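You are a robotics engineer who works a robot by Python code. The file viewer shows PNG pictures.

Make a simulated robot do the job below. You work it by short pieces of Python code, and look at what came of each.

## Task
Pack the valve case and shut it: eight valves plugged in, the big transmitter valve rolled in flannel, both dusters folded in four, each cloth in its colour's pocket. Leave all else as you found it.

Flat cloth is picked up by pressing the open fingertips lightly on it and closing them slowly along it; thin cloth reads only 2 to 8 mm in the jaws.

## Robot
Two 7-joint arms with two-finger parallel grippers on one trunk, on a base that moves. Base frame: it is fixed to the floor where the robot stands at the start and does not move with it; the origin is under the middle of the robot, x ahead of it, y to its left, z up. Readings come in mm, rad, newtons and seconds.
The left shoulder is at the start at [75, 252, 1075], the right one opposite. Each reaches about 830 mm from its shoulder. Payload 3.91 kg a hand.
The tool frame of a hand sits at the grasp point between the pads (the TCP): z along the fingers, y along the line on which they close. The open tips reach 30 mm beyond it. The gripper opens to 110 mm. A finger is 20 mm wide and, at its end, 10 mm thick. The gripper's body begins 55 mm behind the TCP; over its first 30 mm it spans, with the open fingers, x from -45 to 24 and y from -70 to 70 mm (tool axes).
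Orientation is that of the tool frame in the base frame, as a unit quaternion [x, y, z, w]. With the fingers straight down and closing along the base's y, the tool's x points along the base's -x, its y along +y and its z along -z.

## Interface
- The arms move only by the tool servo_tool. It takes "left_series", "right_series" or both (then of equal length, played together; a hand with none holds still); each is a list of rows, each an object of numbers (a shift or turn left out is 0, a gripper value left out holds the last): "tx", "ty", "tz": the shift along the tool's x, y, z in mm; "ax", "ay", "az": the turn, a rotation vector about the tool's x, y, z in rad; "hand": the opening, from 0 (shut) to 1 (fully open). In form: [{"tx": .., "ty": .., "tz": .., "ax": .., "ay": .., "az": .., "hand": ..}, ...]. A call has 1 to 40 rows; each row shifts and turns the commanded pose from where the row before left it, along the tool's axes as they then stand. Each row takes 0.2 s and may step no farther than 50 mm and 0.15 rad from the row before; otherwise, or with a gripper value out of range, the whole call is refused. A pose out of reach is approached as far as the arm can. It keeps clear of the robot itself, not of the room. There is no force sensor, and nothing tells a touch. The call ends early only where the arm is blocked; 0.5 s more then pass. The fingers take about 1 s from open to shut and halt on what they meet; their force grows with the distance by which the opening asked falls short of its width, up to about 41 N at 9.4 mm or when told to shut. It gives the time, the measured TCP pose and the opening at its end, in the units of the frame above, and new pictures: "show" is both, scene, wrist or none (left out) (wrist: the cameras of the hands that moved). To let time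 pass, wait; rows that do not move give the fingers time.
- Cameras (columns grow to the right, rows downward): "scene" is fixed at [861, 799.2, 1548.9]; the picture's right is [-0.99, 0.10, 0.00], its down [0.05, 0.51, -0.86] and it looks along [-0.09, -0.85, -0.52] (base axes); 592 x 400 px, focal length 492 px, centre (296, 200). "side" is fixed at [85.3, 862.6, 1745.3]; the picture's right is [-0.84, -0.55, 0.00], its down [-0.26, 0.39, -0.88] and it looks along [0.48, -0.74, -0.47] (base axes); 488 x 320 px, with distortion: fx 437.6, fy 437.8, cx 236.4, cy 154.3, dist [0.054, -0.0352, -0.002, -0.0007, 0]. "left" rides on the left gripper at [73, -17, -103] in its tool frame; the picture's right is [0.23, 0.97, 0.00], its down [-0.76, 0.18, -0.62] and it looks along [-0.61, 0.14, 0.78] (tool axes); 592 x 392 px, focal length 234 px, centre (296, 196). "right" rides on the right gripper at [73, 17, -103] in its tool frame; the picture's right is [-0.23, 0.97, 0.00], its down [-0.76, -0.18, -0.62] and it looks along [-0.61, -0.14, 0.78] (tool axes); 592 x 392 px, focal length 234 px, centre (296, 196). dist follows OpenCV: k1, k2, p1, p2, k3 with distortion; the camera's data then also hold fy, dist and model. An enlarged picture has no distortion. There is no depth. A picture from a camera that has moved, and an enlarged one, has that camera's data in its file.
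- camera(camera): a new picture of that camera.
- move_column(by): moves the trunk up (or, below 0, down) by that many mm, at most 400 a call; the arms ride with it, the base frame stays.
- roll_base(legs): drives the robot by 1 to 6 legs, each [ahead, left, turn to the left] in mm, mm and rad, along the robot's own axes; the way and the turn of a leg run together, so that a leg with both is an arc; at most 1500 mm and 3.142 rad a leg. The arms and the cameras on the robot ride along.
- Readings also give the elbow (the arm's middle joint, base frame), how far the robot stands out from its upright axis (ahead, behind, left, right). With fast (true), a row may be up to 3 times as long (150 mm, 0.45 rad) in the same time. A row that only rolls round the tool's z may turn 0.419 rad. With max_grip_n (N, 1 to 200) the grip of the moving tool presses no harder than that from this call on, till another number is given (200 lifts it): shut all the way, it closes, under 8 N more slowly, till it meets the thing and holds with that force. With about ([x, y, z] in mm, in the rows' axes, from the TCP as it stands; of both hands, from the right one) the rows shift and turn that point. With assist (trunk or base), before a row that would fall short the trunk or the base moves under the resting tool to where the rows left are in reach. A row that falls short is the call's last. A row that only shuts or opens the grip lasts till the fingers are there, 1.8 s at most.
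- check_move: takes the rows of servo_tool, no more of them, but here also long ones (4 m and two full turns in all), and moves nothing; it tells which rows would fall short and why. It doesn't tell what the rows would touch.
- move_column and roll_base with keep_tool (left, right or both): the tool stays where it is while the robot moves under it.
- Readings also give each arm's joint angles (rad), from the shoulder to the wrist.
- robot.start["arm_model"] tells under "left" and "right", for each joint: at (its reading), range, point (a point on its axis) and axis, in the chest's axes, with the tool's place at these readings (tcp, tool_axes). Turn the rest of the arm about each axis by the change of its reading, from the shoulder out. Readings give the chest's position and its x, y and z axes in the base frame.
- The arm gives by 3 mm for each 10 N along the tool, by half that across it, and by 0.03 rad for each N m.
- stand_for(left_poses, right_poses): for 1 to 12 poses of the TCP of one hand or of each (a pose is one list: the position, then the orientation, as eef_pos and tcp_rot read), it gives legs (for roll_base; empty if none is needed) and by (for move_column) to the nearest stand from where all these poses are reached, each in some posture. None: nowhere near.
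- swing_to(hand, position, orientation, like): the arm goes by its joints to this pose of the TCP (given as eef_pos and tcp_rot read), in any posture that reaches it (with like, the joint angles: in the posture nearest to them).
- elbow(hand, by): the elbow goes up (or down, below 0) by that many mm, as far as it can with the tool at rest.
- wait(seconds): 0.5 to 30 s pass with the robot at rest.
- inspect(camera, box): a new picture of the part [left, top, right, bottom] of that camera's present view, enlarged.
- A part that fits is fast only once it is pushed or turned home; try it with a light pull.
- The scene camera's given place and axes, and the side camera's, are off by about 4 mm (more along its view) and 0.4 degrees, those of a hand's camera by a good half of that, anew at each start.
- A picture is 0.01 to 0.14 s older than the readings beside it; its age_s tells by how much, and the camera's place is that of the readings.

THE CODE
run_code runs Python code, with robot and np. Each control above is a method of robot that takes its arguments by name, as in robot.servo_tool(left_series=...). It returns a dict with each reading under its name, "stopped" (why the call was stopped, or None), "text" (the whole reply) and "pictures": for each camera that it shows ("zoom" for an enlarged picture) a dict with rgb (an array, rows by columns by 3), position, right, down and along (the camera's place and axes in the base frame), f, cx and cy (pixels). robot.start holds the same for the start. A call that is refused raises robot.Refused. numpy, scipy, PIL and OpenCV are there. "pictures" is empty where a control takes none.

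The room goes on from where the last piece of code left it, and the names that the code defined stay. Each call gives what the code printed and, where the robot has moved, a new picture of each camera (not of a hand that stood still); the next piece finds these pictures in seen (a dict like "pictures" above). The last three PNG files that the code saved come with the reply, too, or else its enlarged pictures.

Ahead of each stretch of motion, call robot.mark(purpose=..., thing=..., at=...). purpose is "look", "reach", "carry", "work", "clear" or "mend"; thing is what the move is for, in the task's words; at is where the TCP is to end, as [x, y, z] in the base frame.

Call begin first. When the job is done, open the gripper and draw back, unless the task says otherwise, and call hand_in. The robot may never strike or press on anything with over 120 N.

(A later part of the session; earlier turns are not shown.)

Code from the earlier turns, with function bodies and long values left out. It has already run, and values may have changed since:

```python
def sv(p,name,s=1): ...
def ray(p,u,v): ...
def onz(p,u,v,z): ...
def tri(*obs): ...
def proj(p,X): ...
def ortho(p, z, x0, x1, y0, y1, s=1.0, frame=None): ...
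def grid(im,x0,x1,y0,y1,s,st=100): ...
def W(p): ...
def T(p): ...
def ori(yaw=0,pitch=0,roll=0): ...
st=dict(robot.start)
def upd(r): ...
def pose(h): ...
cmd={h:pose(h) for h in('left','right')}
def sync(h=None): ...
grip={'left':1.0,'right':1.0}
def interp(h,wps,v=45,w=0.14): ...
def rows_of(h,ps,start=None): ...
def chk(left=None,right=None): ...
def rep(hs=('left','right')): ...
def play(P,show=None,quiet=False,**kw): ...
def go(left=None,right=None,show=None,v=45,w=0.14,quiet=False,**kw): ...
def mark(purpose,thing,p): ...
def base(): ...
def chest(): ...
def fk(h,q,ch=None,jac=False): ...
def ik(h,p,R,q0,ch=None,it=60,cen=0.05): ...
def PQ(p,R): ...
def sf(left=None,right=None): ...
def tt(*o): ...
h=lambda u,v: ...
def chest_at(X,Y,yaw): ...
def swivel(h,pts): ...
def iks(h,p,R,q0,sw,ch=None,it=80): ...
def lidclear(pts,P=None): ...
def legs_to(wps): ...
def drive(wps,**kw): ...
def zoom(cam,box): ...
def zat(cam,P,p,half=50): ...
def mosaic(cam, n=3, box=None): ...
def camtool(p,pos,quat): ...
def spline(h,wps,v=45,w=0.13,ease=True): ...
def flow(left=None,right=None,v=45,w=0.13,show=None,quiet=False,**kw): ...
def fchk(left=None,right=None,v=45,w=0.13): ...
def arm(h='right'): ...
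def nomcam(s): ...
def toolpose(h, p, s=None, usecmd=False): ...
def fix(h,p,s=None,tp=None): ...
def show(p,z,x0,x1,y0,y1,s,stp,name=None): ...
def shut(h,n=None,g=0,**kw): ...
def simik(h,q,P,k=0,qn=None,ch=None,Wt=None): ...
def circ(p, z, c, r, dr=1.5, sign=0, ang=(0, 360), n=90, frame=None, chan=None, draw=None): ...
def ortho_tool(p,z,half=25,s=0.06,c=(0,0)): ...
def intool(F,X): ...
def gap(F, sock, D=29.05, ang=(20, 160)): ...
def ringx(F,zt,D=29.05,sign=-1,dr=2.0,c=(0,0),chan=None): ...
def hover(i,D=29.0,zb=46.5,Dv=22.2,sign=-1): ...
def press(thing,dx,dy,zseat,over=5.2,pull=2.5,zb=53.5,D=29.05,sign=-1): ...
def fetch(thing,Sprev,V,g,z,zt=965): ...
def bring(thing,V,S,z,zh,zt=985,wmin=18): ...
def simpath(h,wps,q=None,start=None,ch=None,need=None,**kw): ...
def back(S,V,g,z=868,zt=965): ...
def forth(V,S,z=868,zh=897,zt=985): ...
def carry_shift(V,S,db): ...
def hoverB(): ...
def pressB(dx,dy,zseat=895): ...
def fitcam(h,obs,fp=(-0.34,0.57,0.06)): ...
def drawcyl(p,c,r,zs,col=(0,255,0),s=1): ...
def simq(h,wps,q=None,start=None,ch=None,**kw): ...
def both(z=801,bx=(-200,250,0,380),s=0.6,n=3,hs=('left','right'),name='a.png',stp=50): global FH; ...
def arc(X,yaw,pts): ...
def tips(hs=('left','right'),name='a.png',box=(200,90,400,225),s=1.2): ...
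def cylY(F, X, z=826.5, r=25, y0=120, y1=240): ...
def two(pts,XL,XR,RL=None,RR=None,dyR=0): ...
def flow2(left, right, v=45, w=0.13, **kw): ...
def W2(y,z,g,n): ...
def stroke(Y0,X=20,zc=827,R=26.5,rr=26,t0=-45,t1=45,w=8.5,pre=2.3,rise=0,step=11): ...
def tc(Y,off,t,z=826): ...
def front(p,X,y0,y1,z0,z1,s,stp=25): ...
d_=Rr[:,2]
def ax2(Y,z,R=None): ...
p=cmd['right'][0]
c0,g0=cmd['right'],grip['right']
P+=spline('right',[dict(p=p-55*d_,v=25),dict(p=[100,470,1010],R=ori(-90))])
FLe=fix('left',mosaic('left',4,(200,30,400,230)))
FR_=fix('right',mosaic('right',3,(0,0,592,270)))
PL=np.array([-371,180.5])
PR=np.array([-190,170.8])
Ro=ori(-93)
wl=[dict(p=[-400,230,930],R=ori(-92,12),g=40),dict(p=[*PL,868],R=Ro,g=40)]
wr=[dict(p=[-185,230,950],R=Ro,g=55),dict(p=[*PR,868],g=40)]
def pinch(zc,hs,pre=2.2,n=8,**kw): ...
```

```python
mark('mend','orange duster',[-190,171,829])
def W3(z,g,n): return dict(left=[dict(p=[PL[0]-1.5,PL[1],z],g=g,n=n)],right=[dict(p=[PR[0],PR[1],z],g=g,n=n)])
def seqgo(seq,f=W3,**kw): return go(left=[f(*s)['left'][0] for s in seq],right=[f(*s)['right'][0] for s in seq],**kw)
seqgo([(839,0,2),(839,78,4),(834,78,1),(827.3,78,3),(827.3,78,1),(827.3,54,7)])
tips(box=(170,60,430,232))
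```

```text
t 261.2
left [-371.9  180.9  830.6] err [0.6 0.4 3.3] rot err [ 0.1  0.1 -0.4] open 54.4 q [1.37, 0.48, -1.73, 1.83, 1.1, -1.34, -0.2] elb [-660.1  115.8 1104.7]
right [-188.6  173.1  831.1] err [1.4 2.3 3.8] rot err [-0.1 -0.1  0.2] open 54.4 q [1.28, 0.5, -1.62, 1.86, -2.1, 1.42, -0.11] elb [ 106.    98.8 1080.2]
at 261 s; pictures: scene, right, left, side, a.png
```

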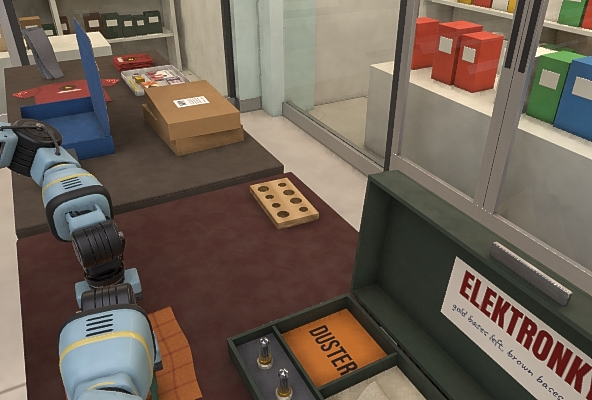

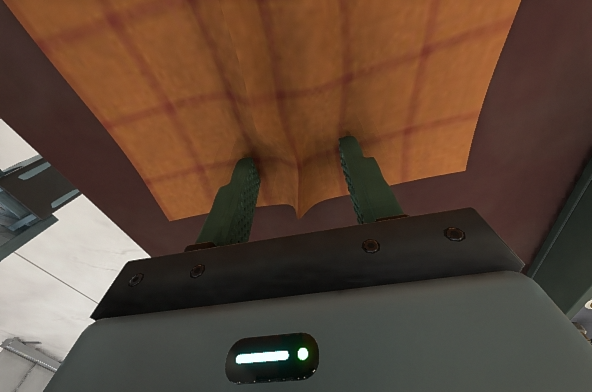

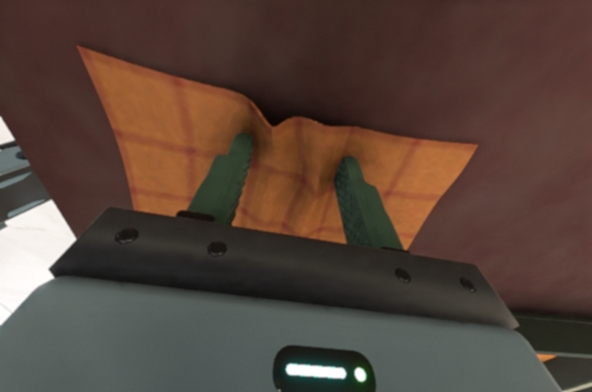

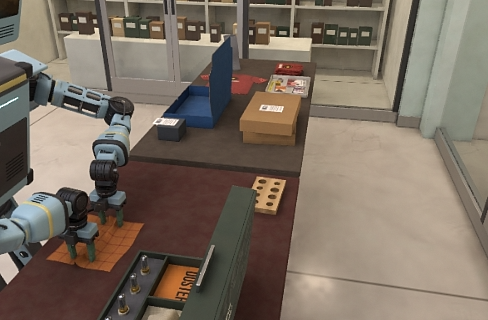

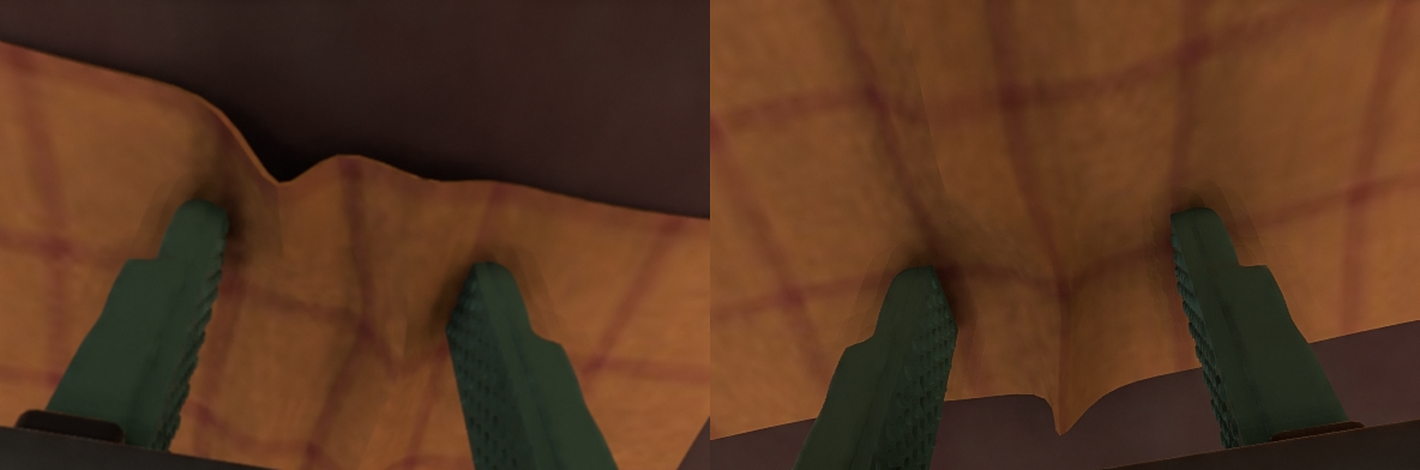

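```python
mark('work','orange duster',[-190,171,829])
seqgo([(827.5,30,6),(828.3,0,6),(828.3,0,1)])
tips(box=(170,60,430,232))
```

```text
t 266.6
left [-371.3  180.9  830.8] err [1.2 0.4 2.5] rot err [ 0.1 -0.1 -0.1] open 3.6 q [1.37, 0.48, -1.72, 1.83, 1.1, -1.35, -0.2] elb [-657.8  115.6 1100. ]
right [-188.7  172.9  831.2] err [1.3 2.1 2.9] rot err [ 0.3  0.2 -0.1] open 3.3 q [1.27, 0.5, -1.62, 1.87, -2.11, 1.42, -0.1] elb [ 107.2  100.8 1082. ]
at 267 s; pictures: scene, right, left, side, a.png
```

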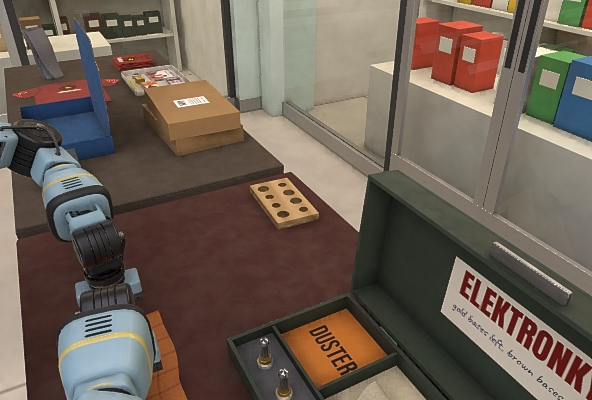

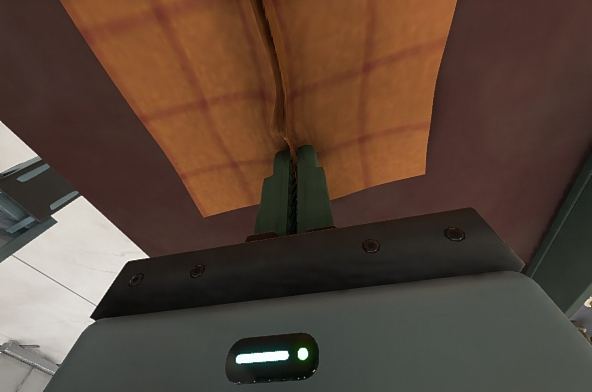

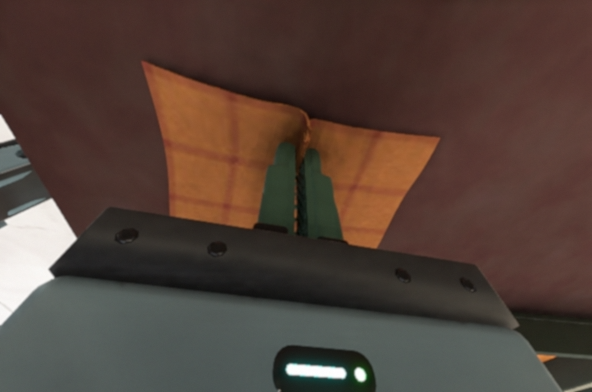

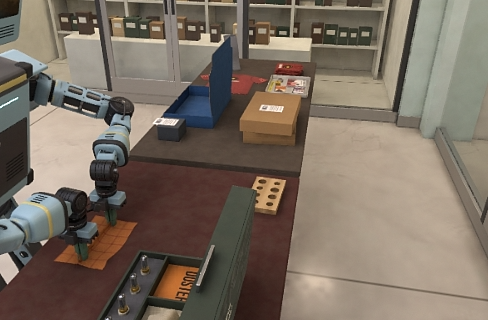

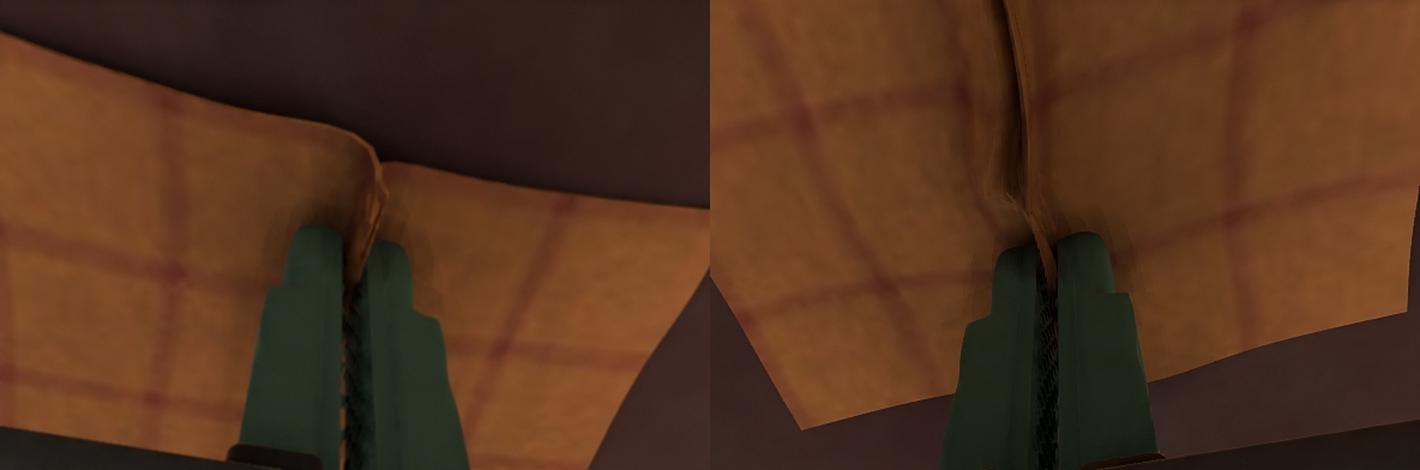

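```python
both(801,(-450,-120,60,300),0.6,name='c.png')
XL,XR=PL[0]-1.5,PR[0]
wl=[dict(p=[XL,PL[1],875],v=22),dict(p=[XL,PL[1]+10,915],v=25),dict(p=[XL+3,PL[1]+65,942],v=25)];wr=[dict(p=[XR,PR[1],875],v=22),dict(p=[XR,PR[1]+10,915],v=25),dict(p=[XR+3,PR[1]+65,942],v=25)]
mark('work','orange duster',wr[-1]['p']);flow2(wl,wr,v=25)
sv(zoom('scene',[60,250,240,372]),'a.png',1.3);sv(zoom('side',[50,190,170,270]),'b.png',1.5)
```

```text
t 269.2
left [-367.8  246.5  941.5] err [ 1.7  1.  -0.5] rot err [ 0.1 -0.1 -0.1] open 3.6 q [1.56, 0.46, -1.58, 1.76, 1.34, -1.5, -0.32] elb [-655.2  139.2 1164.2]
right [-185.3  237.9  941.7] err [ 1.7  2.1 -0.3] rot err [ 0.1  0.1 -0.1] open 3.3 q [1.46, 0.5, -1.47, 1.81, -1.87, 1.58, -0.22] elb [ 105.4  127.8 1138.5]
at 270 s; pictures: scene, right, left, side, c.png, a.png, b.png
```

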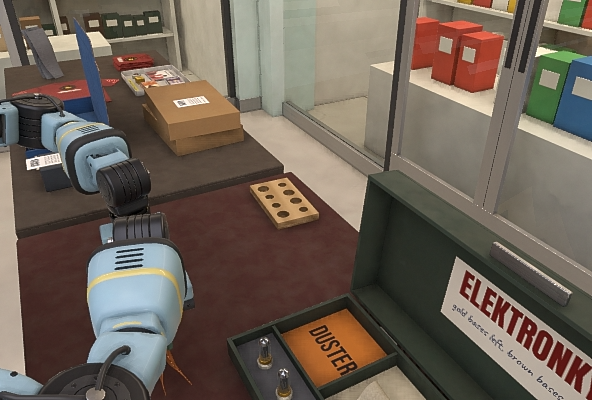

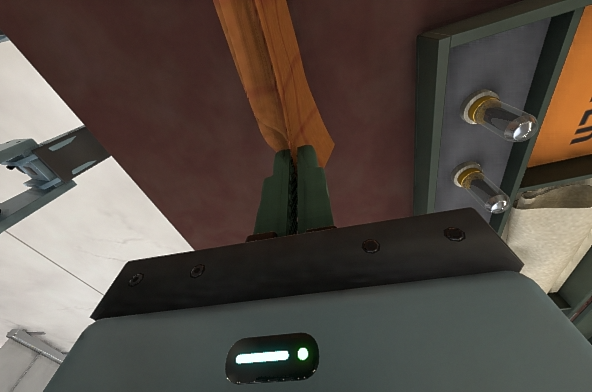

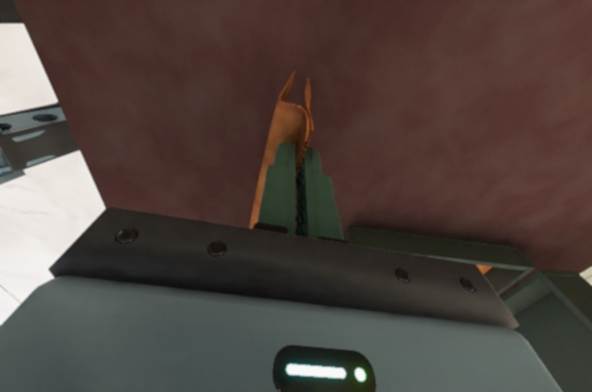

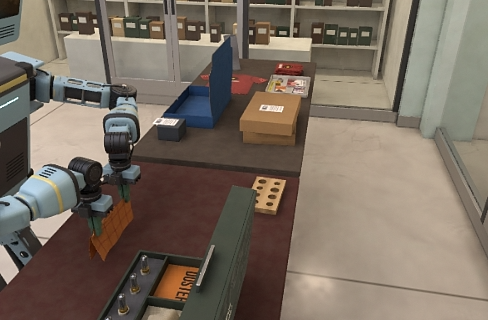

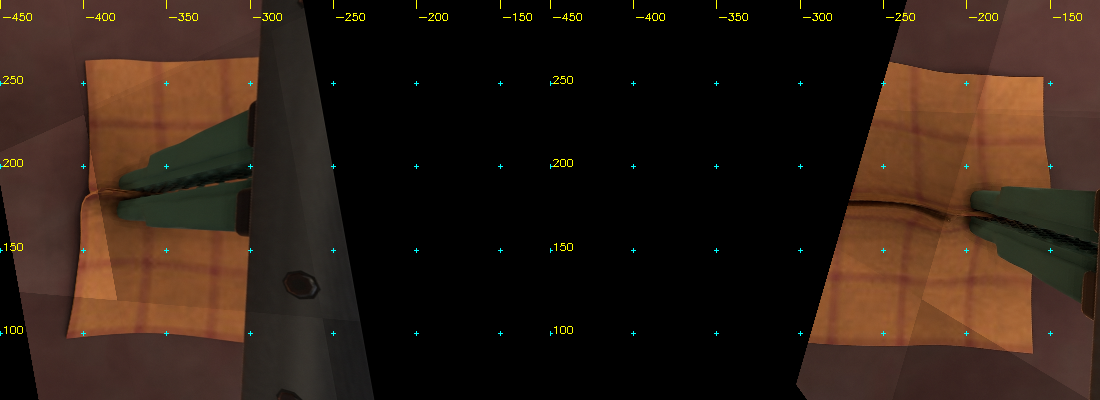

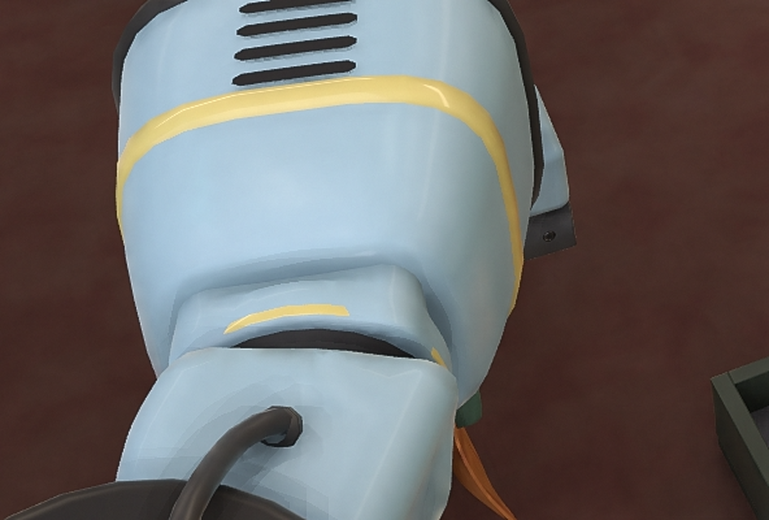

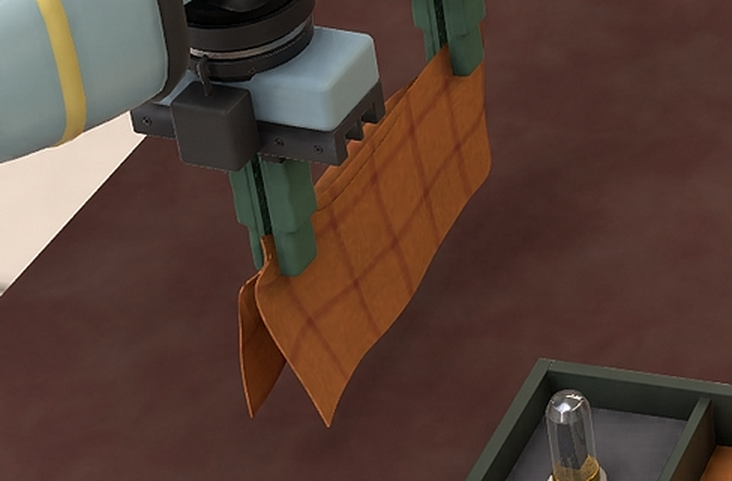

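```python
YL,YR=cmd['left'][0][1],cmd['right'][0][1];XL,XR=cmd['left'][0][0],cmd['right'][0][0]
def lay(pts): return [dict(p=[XL+0.05*dy,YL+dy,z+30]) for dy,z in pts],[dict(p=[XR+0.05*dy,YR+dy,z+30]) for dy,z in pts]
wl,wr=lay([(4,896),(-6,882),(-40,850),(-75,818),(-98,806)])
mark('work','orange duster',wr[-1]['p']);flow2(wl,wr,v=18)
sv(zoom('side',[50,210,170,290]),'b.png',1.2)
def W4(dy,z,g,n): return dict(left=[dict(p=[XL+0.05*dy,YL+dy,z+30],g=g,n=n)],right=[dict(p=[XR+0.05*dy,YR+dy,z+30],g=g,n=n)])
mark('clear','orange duster',[XR,YR-150,900])
seqgo([(-108,806,26,3),(-135,808,30,3),(-160,812,30,2),(-150,850,40,2),(-110,900,50,2)],W4)
both(803,(-450,-120,80,290),0.45);sv(zoom('side',[40,210,160,290]),'c.png',1.5)
```

```text
t 272.7
left [-375.   149.5  835.2] err [-0.6  2.  -0.8] rot err [-0.   0.  -0.1] open 3.6 q [1.36, 0.51, -1.74, 1.94, 1.06, -1.37, -0.11] elb [-672.6  106.2 1102.8]
right [-191.6  138.6  836.3] err [0.3 0.8 0.3] rot err [ 0.2  0.1 -0.1] open 3.3 q [1.25, 0.52, -1.64, 1.98, -2.15, 1.45, -0.01] elb [ 114.5   96.7 1077.1]
t 275.6
left [-374.2  136.7  930.2] err [0.8 1.2 0.2] rot err [-0.2  0.  -0.1] open 50.4 q [1.49, 0.55, -1.63, 2.14, 1.23, -1.53, -0.02] elb [-680.9  122.1 1142.6]
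right [-192.3  127.3  929. ] err [ 0.2  1.5 -1. ] rot err [-0.1  0.1 -0.3] open 50.3 q [1.39, 0.54, -1.53, 2.17, -1.96, 1.62, 0.09] elb [ 117.7  112.4 1115.6]
at 276 s; pictures: scene, right, left, side, b.png, a.png, c.png
```

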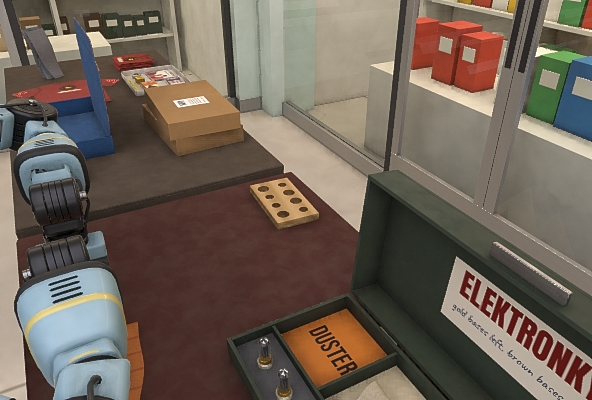

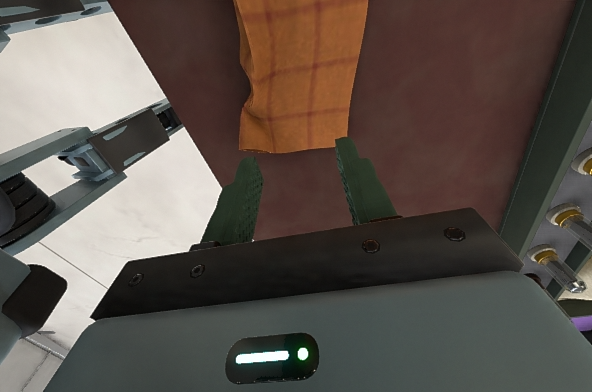

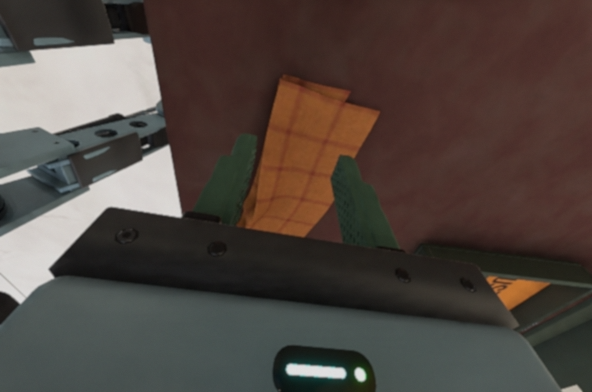

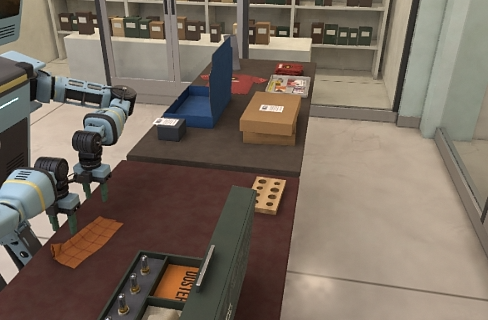

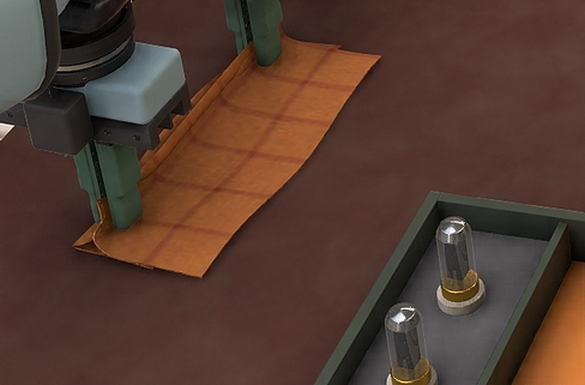

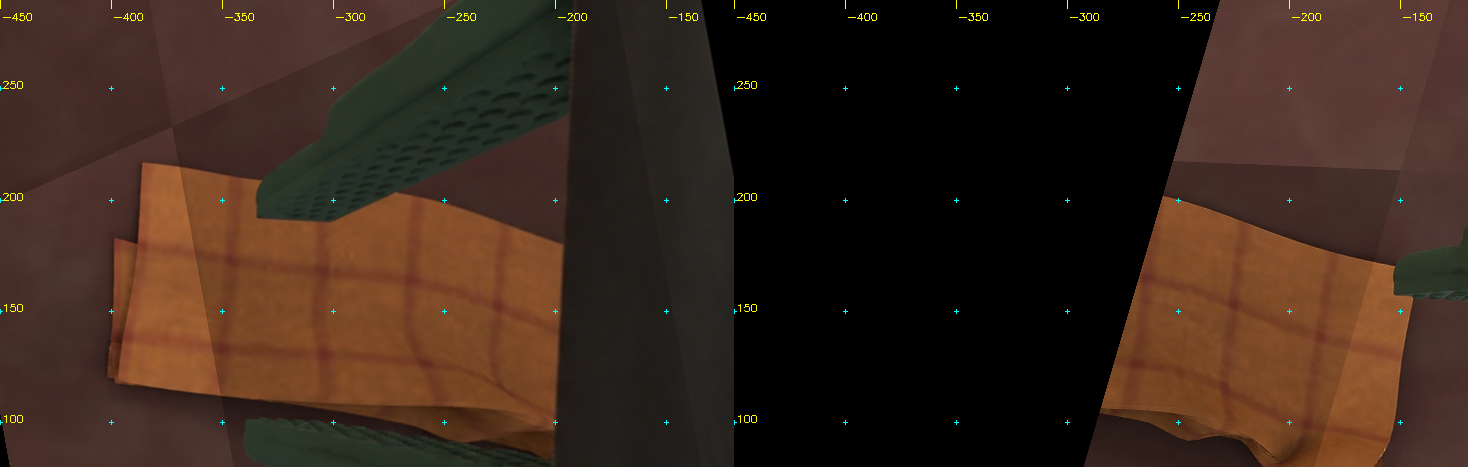

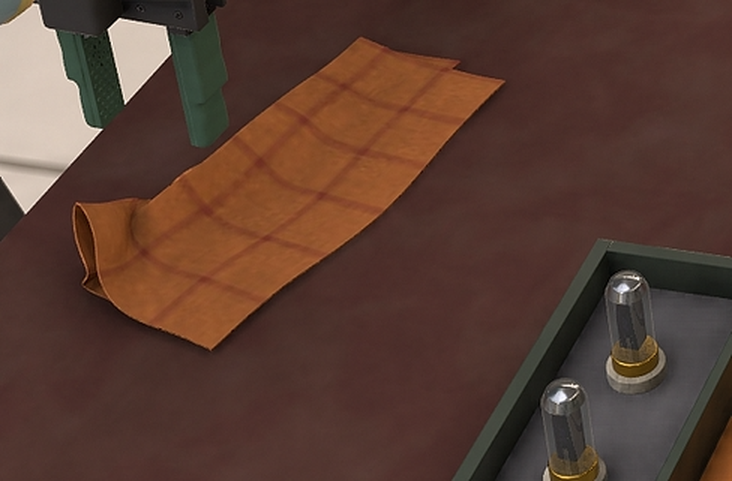

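```python
def edgepose(E,ang,inset=5,g=44,roll=0):
    # E: point on the edge; ang: hand yaw, the edge lies on the tool's +y side for sgn=+1
    R=ori(ang,0,roll);n=ori(ang)[:2,1];return np.array(E)-n*(inset+g/2),R
pL,RL=edgepose((-355,211),-98,5,44,1.2);pR,RR=edgepose((-180,175),-103,5,44,1.2);print(pL,pR)
wl=[dict(p=[*pL,856],R=RL,g=44)];wr=[dict(p=[*pR,856],R=RR,g=44)]
assert fchk(left=wl,right=wr);mark('mend','orange duster',[*pR,829]);flow2(wl,wr,v=30)
both(802,(-430,-120,80,250),0.42)
```

```text
[-358.8  184.3] [-186.1  148.7]
4 rows: every row is in reach
t 277.6
left [-357.3  185.5  857.1] err [1.5 1.2 1.1] rot err [-0.   0.3 -0.3] open 44.4 q [1.42, 0.45, -1.7, 1.83, 1.18, -1.4, -0.27] elb [-651.6  122.7 1115.1]
right [-184.9  150.9  855.8] err [ 1.2  2.2 -0.2] rot err [0.  0.2 0.1] open 44.3 q [1.27, 0.55, -1.58, 1.98, -2.09, 1.49, 0.11] elb [ 116.6   94.1 1080.2]
at 278 s; pictures: scene, right, left, side, a.png
```

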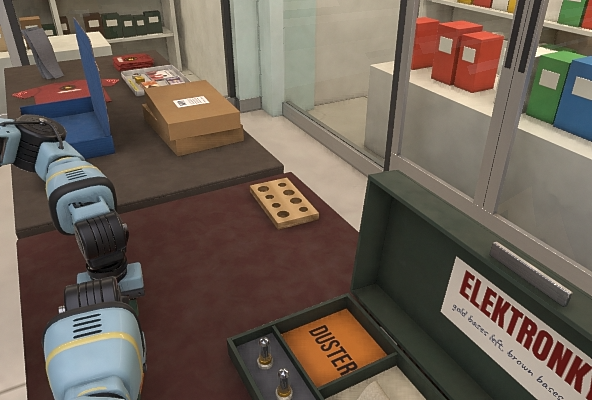

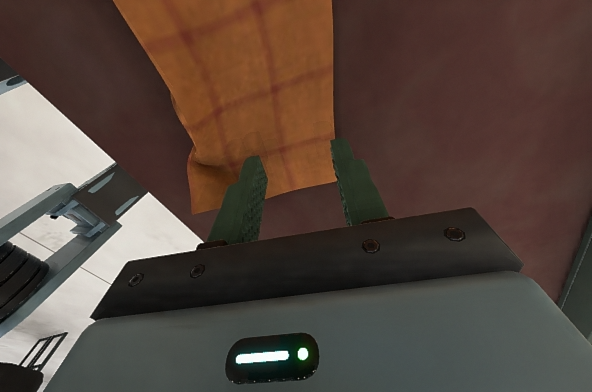

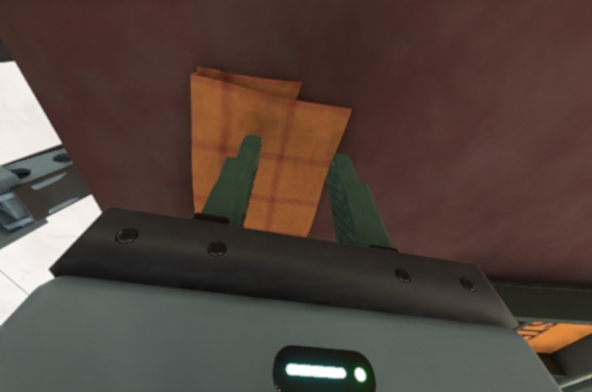

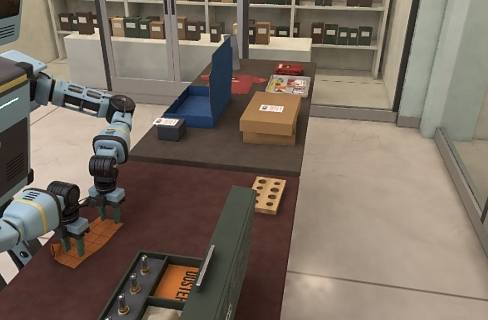

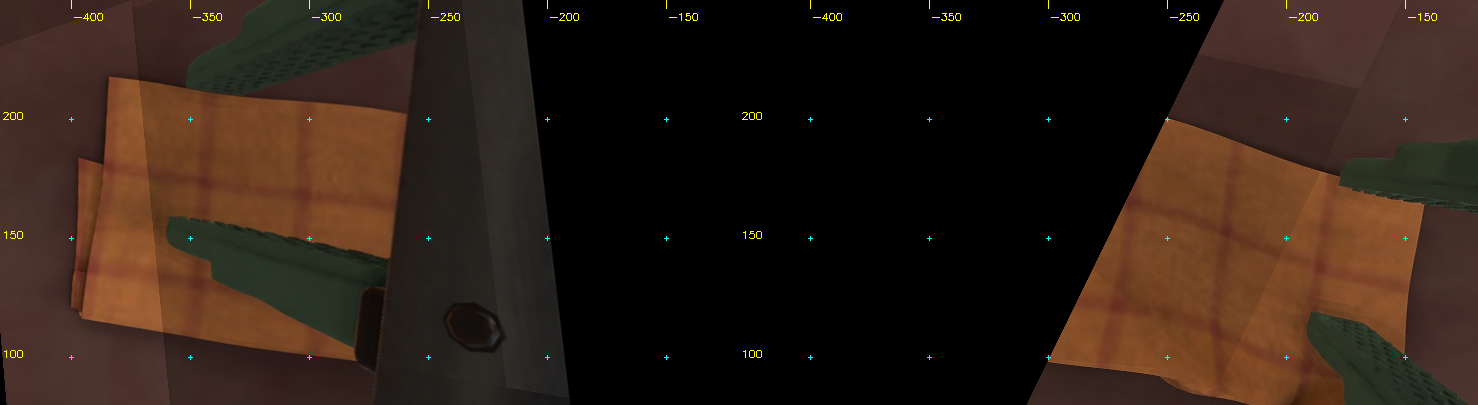

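```python
pinch(831.2,('left','right'),pre=3.4,n=11)
tips(box=(170,60,430,232))
```

```text
t 281.8
left [-356.7  185.6  832. ] err [2.1 1.3 4.2] rot err [ 0.2  0.2 -0.3] open 13.5 q [1.38, 0.43, -1.72, 1.78, 1.13, -1.36, -0.29] elb [-643.2  121.8 1102.1]
right [-187.3  150.3  831.1] err [-1.3  1.7  3.3] rot err [0.2 0.4 0.2] open 2.5 q [1.23, 0.53, -1.6, 1.93, -2.12, 1.45, 0.09] elb [ 113.3   89.6 1071.9]
at 282 s; pictures: scene, right, left, side, a.png
```

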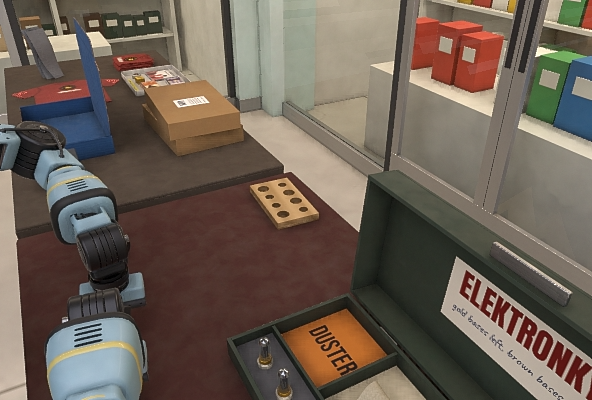

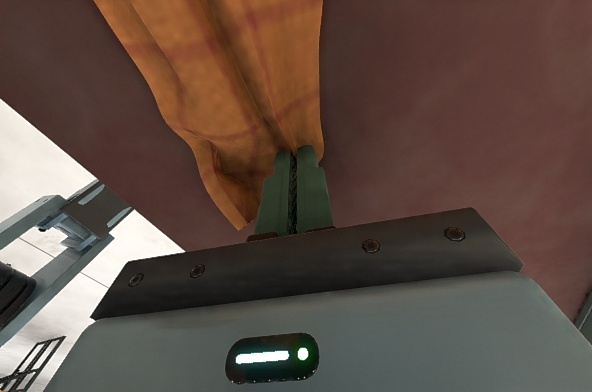

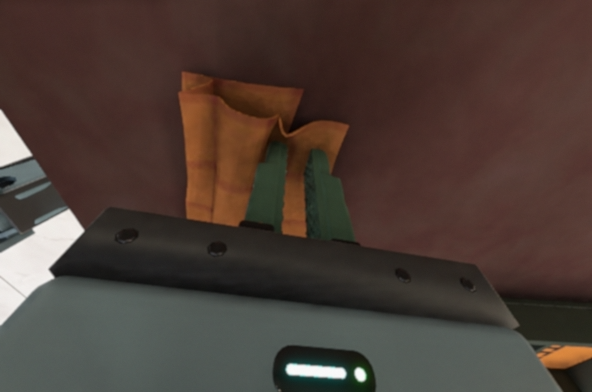

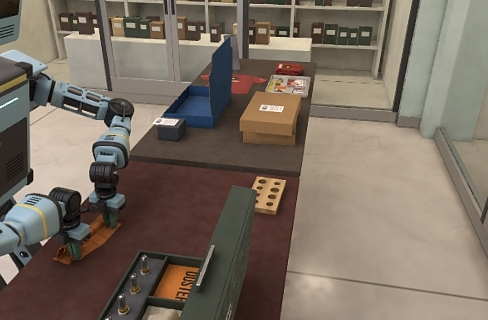

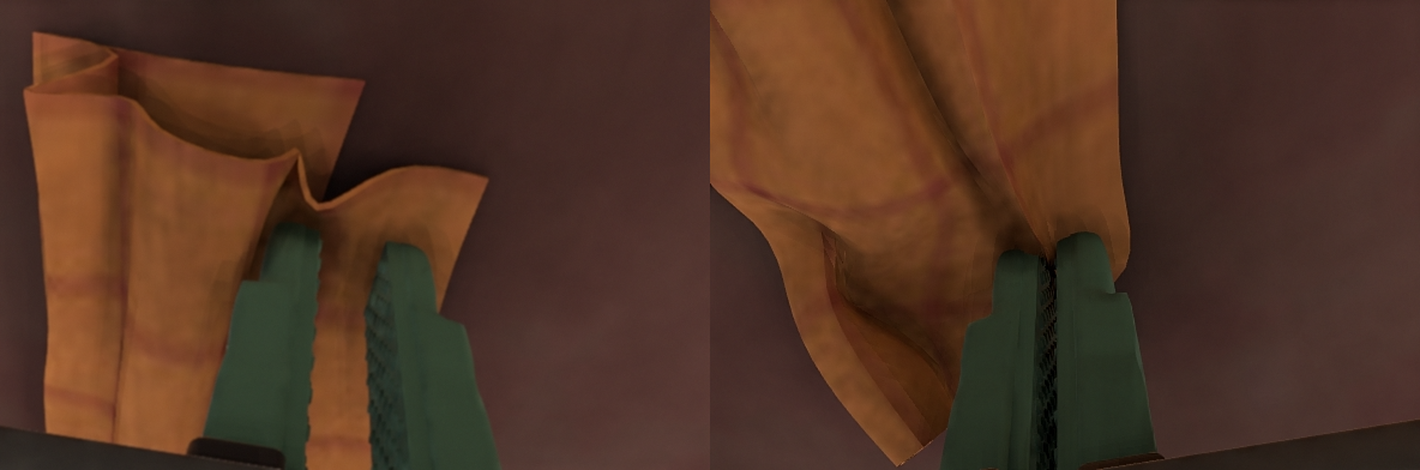

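```python
go(left=[dict(p=[*pL,830.0],n=1),dict(n=2)],right=[dict(p=[*pR,829.5],n=1),dict(n=2)],max_grip_n=35)
tips(box=(170,60,430,232))
```

```text
t 282.8
left [-358.5  185.2  831.4] err [0.3 0.9 1.4] rot err [-0.2  0.1 -0.1] open 0.1 q [1.38, 0.44, -1.72, 1.78, 1.14, -1.36, -0.3] elb [-644.9  118.9 1103. ]
right [-187.1  150.4  831.2] err [-1.   1.7  1.7] rot err [-0.1  0.1  0.3] open 2.7 q [1.23, 0.53, -1.6, 1.93, -2.12, 1.46, 0.09] elb [ 111.2   92.1 1069.6]
at 283 s; pictures: scene, left, side, a.png
```

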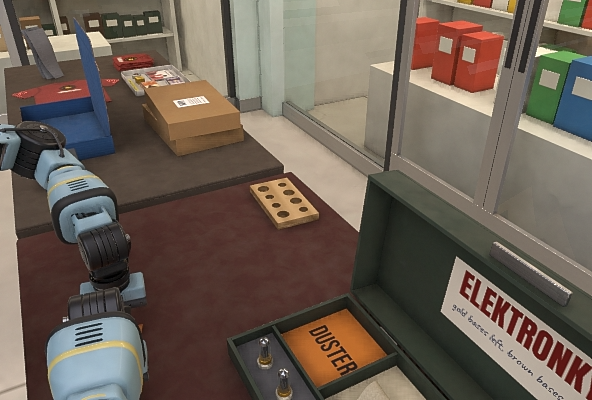

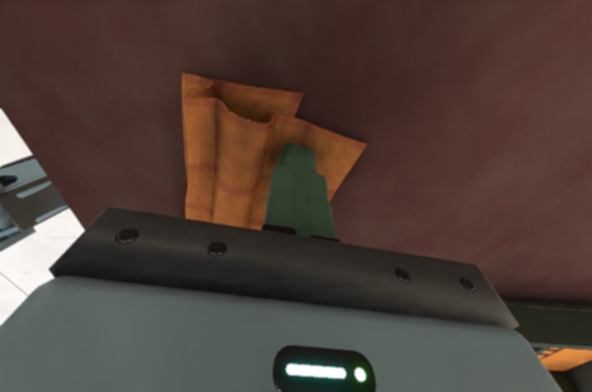

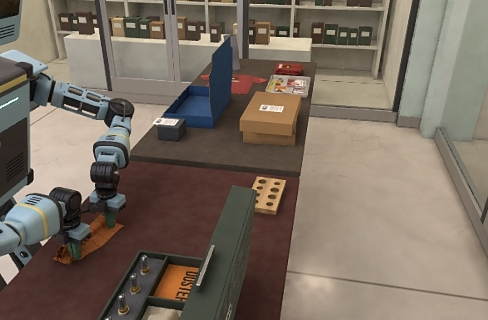

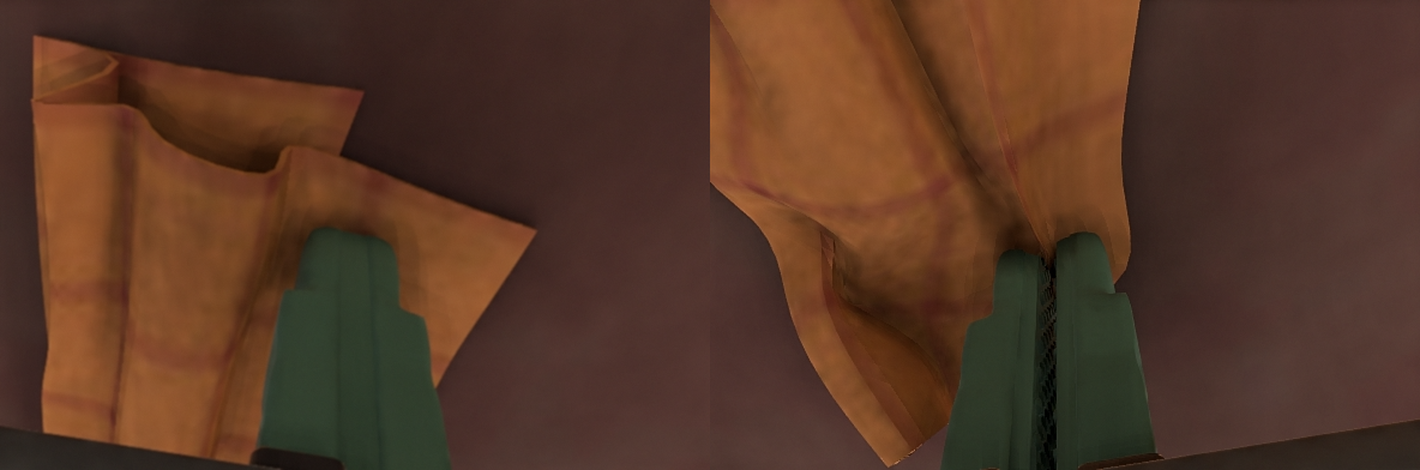

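```python
both(802,(-430,-120,80,270),0.42)
```

```text
at 283 s; pictures: a.png
```

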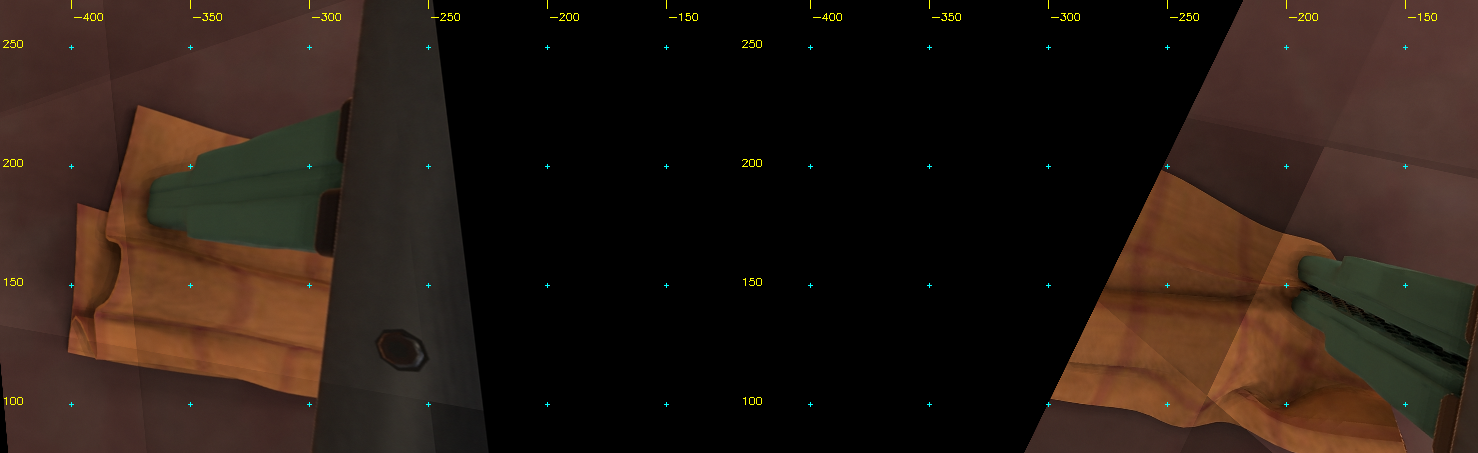

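```python
pL,RL=edgepose((-343,216.3),-105,3,44,0.6);print(pL);pLc=pL-np.array([0.8,1.0])
p=cmd['left'][0];mark('mend','orange duster',[*pL,829])
go(left=[dict(p=p+[0,0,12],n=2),dict(p=[*pLc,842],R=RL,g=44,n=3)],quiet=True)
pinch(830.8,('left',),pre=2.8,n=11,max_grip_n=41)
tips(('left',),box=(170,60,430,232))
```

```text
[-349.5  192.2]
t 288.8
left [-347.9  192.7  831.9] err [2.4 1.6 3.9] rot err [-0.1 -0.1 -0.2] open 1.8 q [1.4, 0.4, -1.74, 1.74, 1.15, -1.33, -0.42] elb [-637.5  125.3 1108. ]
at 289 s; pictures: scene, left, side, a.png
```

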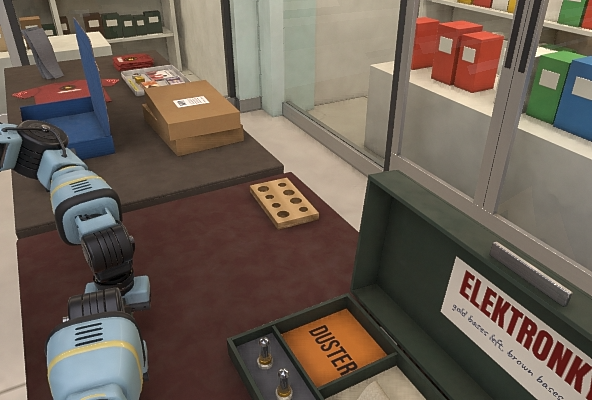

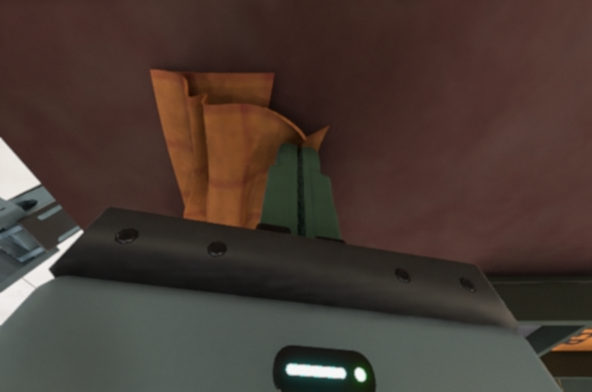

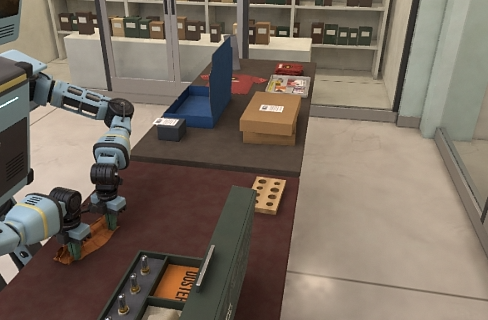

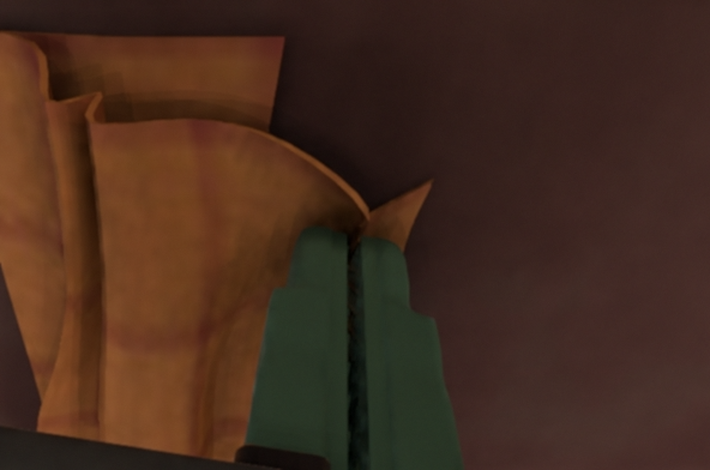

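```python
wl=[dict(p=[-349,188,875],v=25),dict(p=[-356,190,960],R=ori(-95)),dict(p=[-361,240,1068],R=ori(-90))]
wr=[dict(p=[-186,152,875],v=25),dict(p=[-184,175,960],R=ori(-95)),dict(p=[-184,240,1068],R=ori(-90))]
assert fchk(left=wl,right=wr);mark('work','orange duster',wr[-1]['p']);flow2(wl,wr,v=32)
ZS=zoom('side',[20,140,170,270]);sv(ZS,'a.png',1.8)
```

```text
8 rows: every row is in reach
t 291.3
left [-358.1  241.3 1070.5] err [2.9 1.3 2.5] rot err [-0.1 -0.2  0. ] open 1.7 q [1.74, 0.45, -1.43, 1.81, 1.55, -1.7, -0.21] elb [-652.6  145.7 1222.7]
right [-184.6  241.1 1069.1] err [-0.6  1.1  1.1] rot err [0.2 0.4 0. ] open 2.7 q [1.68, 0.5, -1.36, 1.85, -1.63, 1.74, -0.24] elb [ 105.7  141.2 1205.5]
at 292 s; pictures: scene, right, left, side, a.png
```

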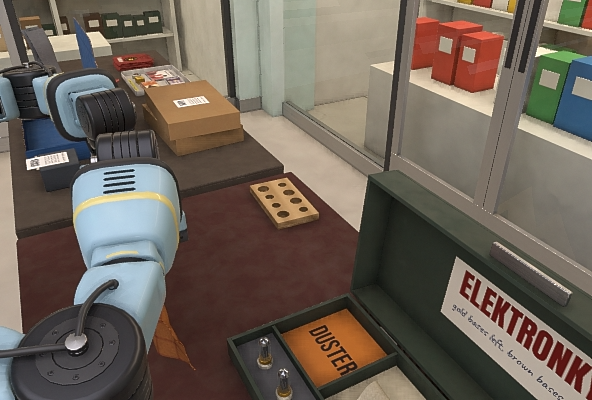

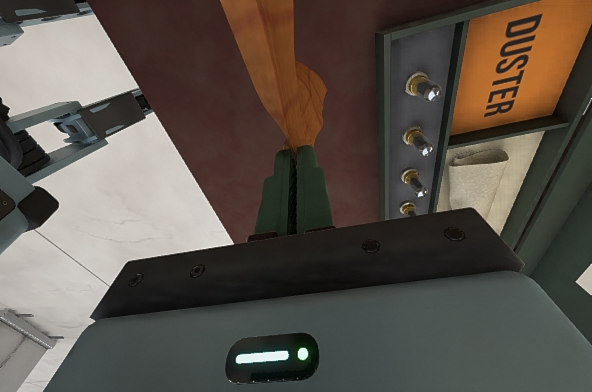

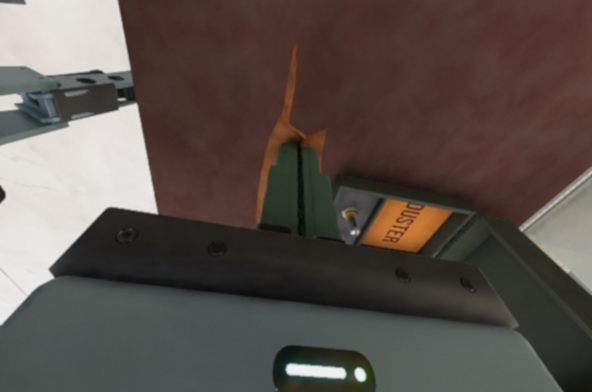

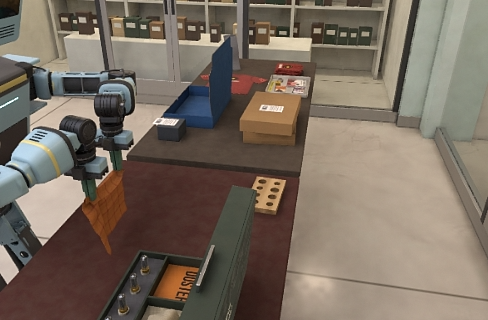

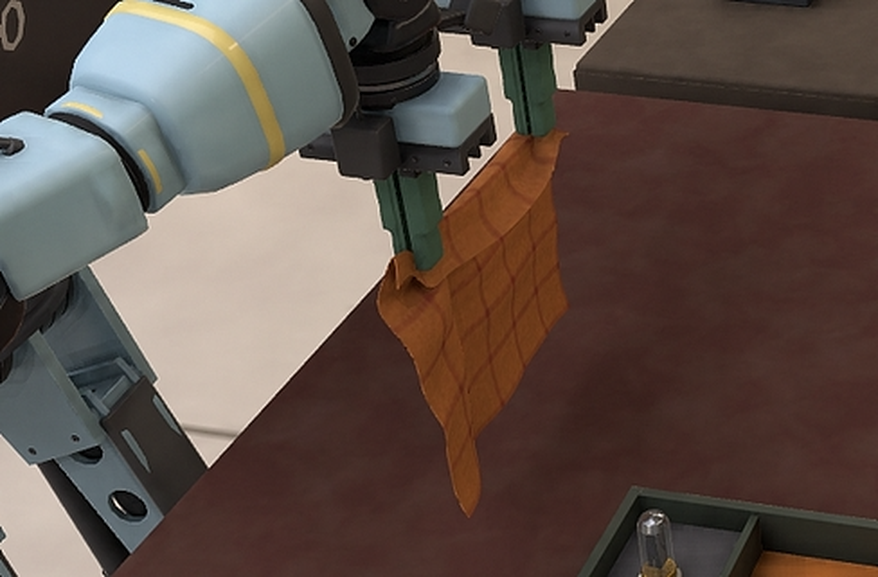

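```python
ZL=fix('left',zoom('left',[240,25,360,160]));ZR=fix('right',zoom('right',[200,0,360,160]));ZC=zoom('scene',[130,300,230,385])
sv(np.hstack([ZL['rgb'],ZR['rgb'],ZC['rgb'][:392]]),'a.png',0.9)
print('BL',tt((fix('left',seen['left']),295,45),(ZS,568/1.8,307/1.8)),'BR',tt((seen['scene'],194,370),(ZS,470/1.8,517/1.8)))
```

```text
BL (array([-397.1,  226.7,  853.6]), [3.6, 3.6]) BR (array([-146.4,  270.3,  868.2]), [6.7, 6.7])
at 294 s; pictures: a.png
```

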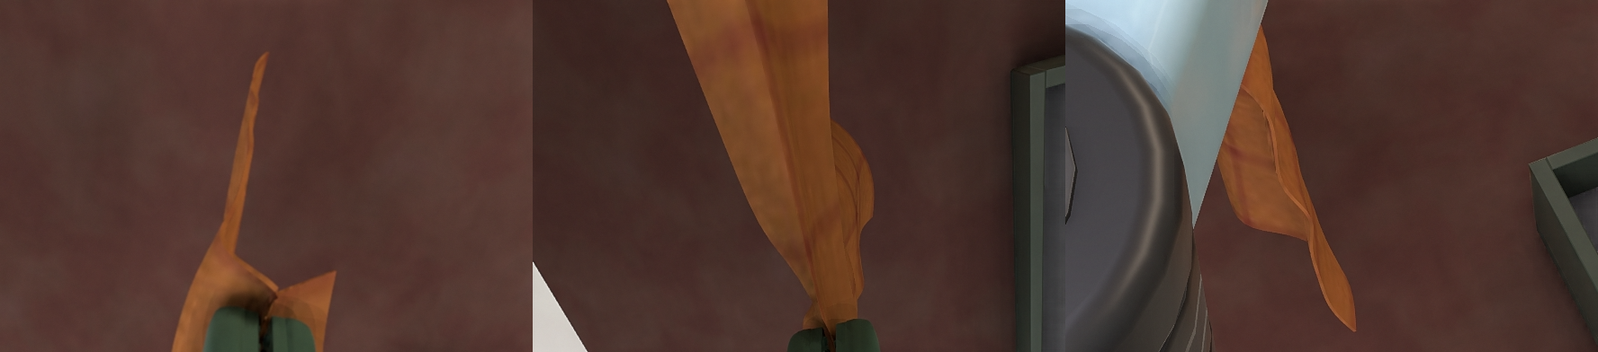

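```python
XL,XR=-362,-184
a=two([(268,1015),(262,992),(220,955),(150,897),(108,868)],XL,XR)
mark('work','orange duster',[XR,108,898]);flow2(**a,v=22)
both(801,(-450,-120,60,300),0.45);sv(zoom('side',[30,200,150,280]),'b.png',1.5)
```

```text
t 297.4
left [-360.1  109.5  899.8] err [1.9 1.5 1.8] rot err [ 0.  -0.3  0. ] open 1.7 q [1.43, 0.5, -1.69, 2.16, 1.13, -1.5, 0.12] elb [-665.3  117.4 1119. ]
right [-183.4  110.7  899.1] err [0.6 2.7 1.1] rot err [-0.1  0.3 -0.1] open 2.7 q [1.34, 0.57, -1.6, 2.19, -2.05, 1.56, 0.06] elb [ 124.2  101.9 1103.6]
at 298 s; pictures: scene, right, left, side, a.png, b.png
```

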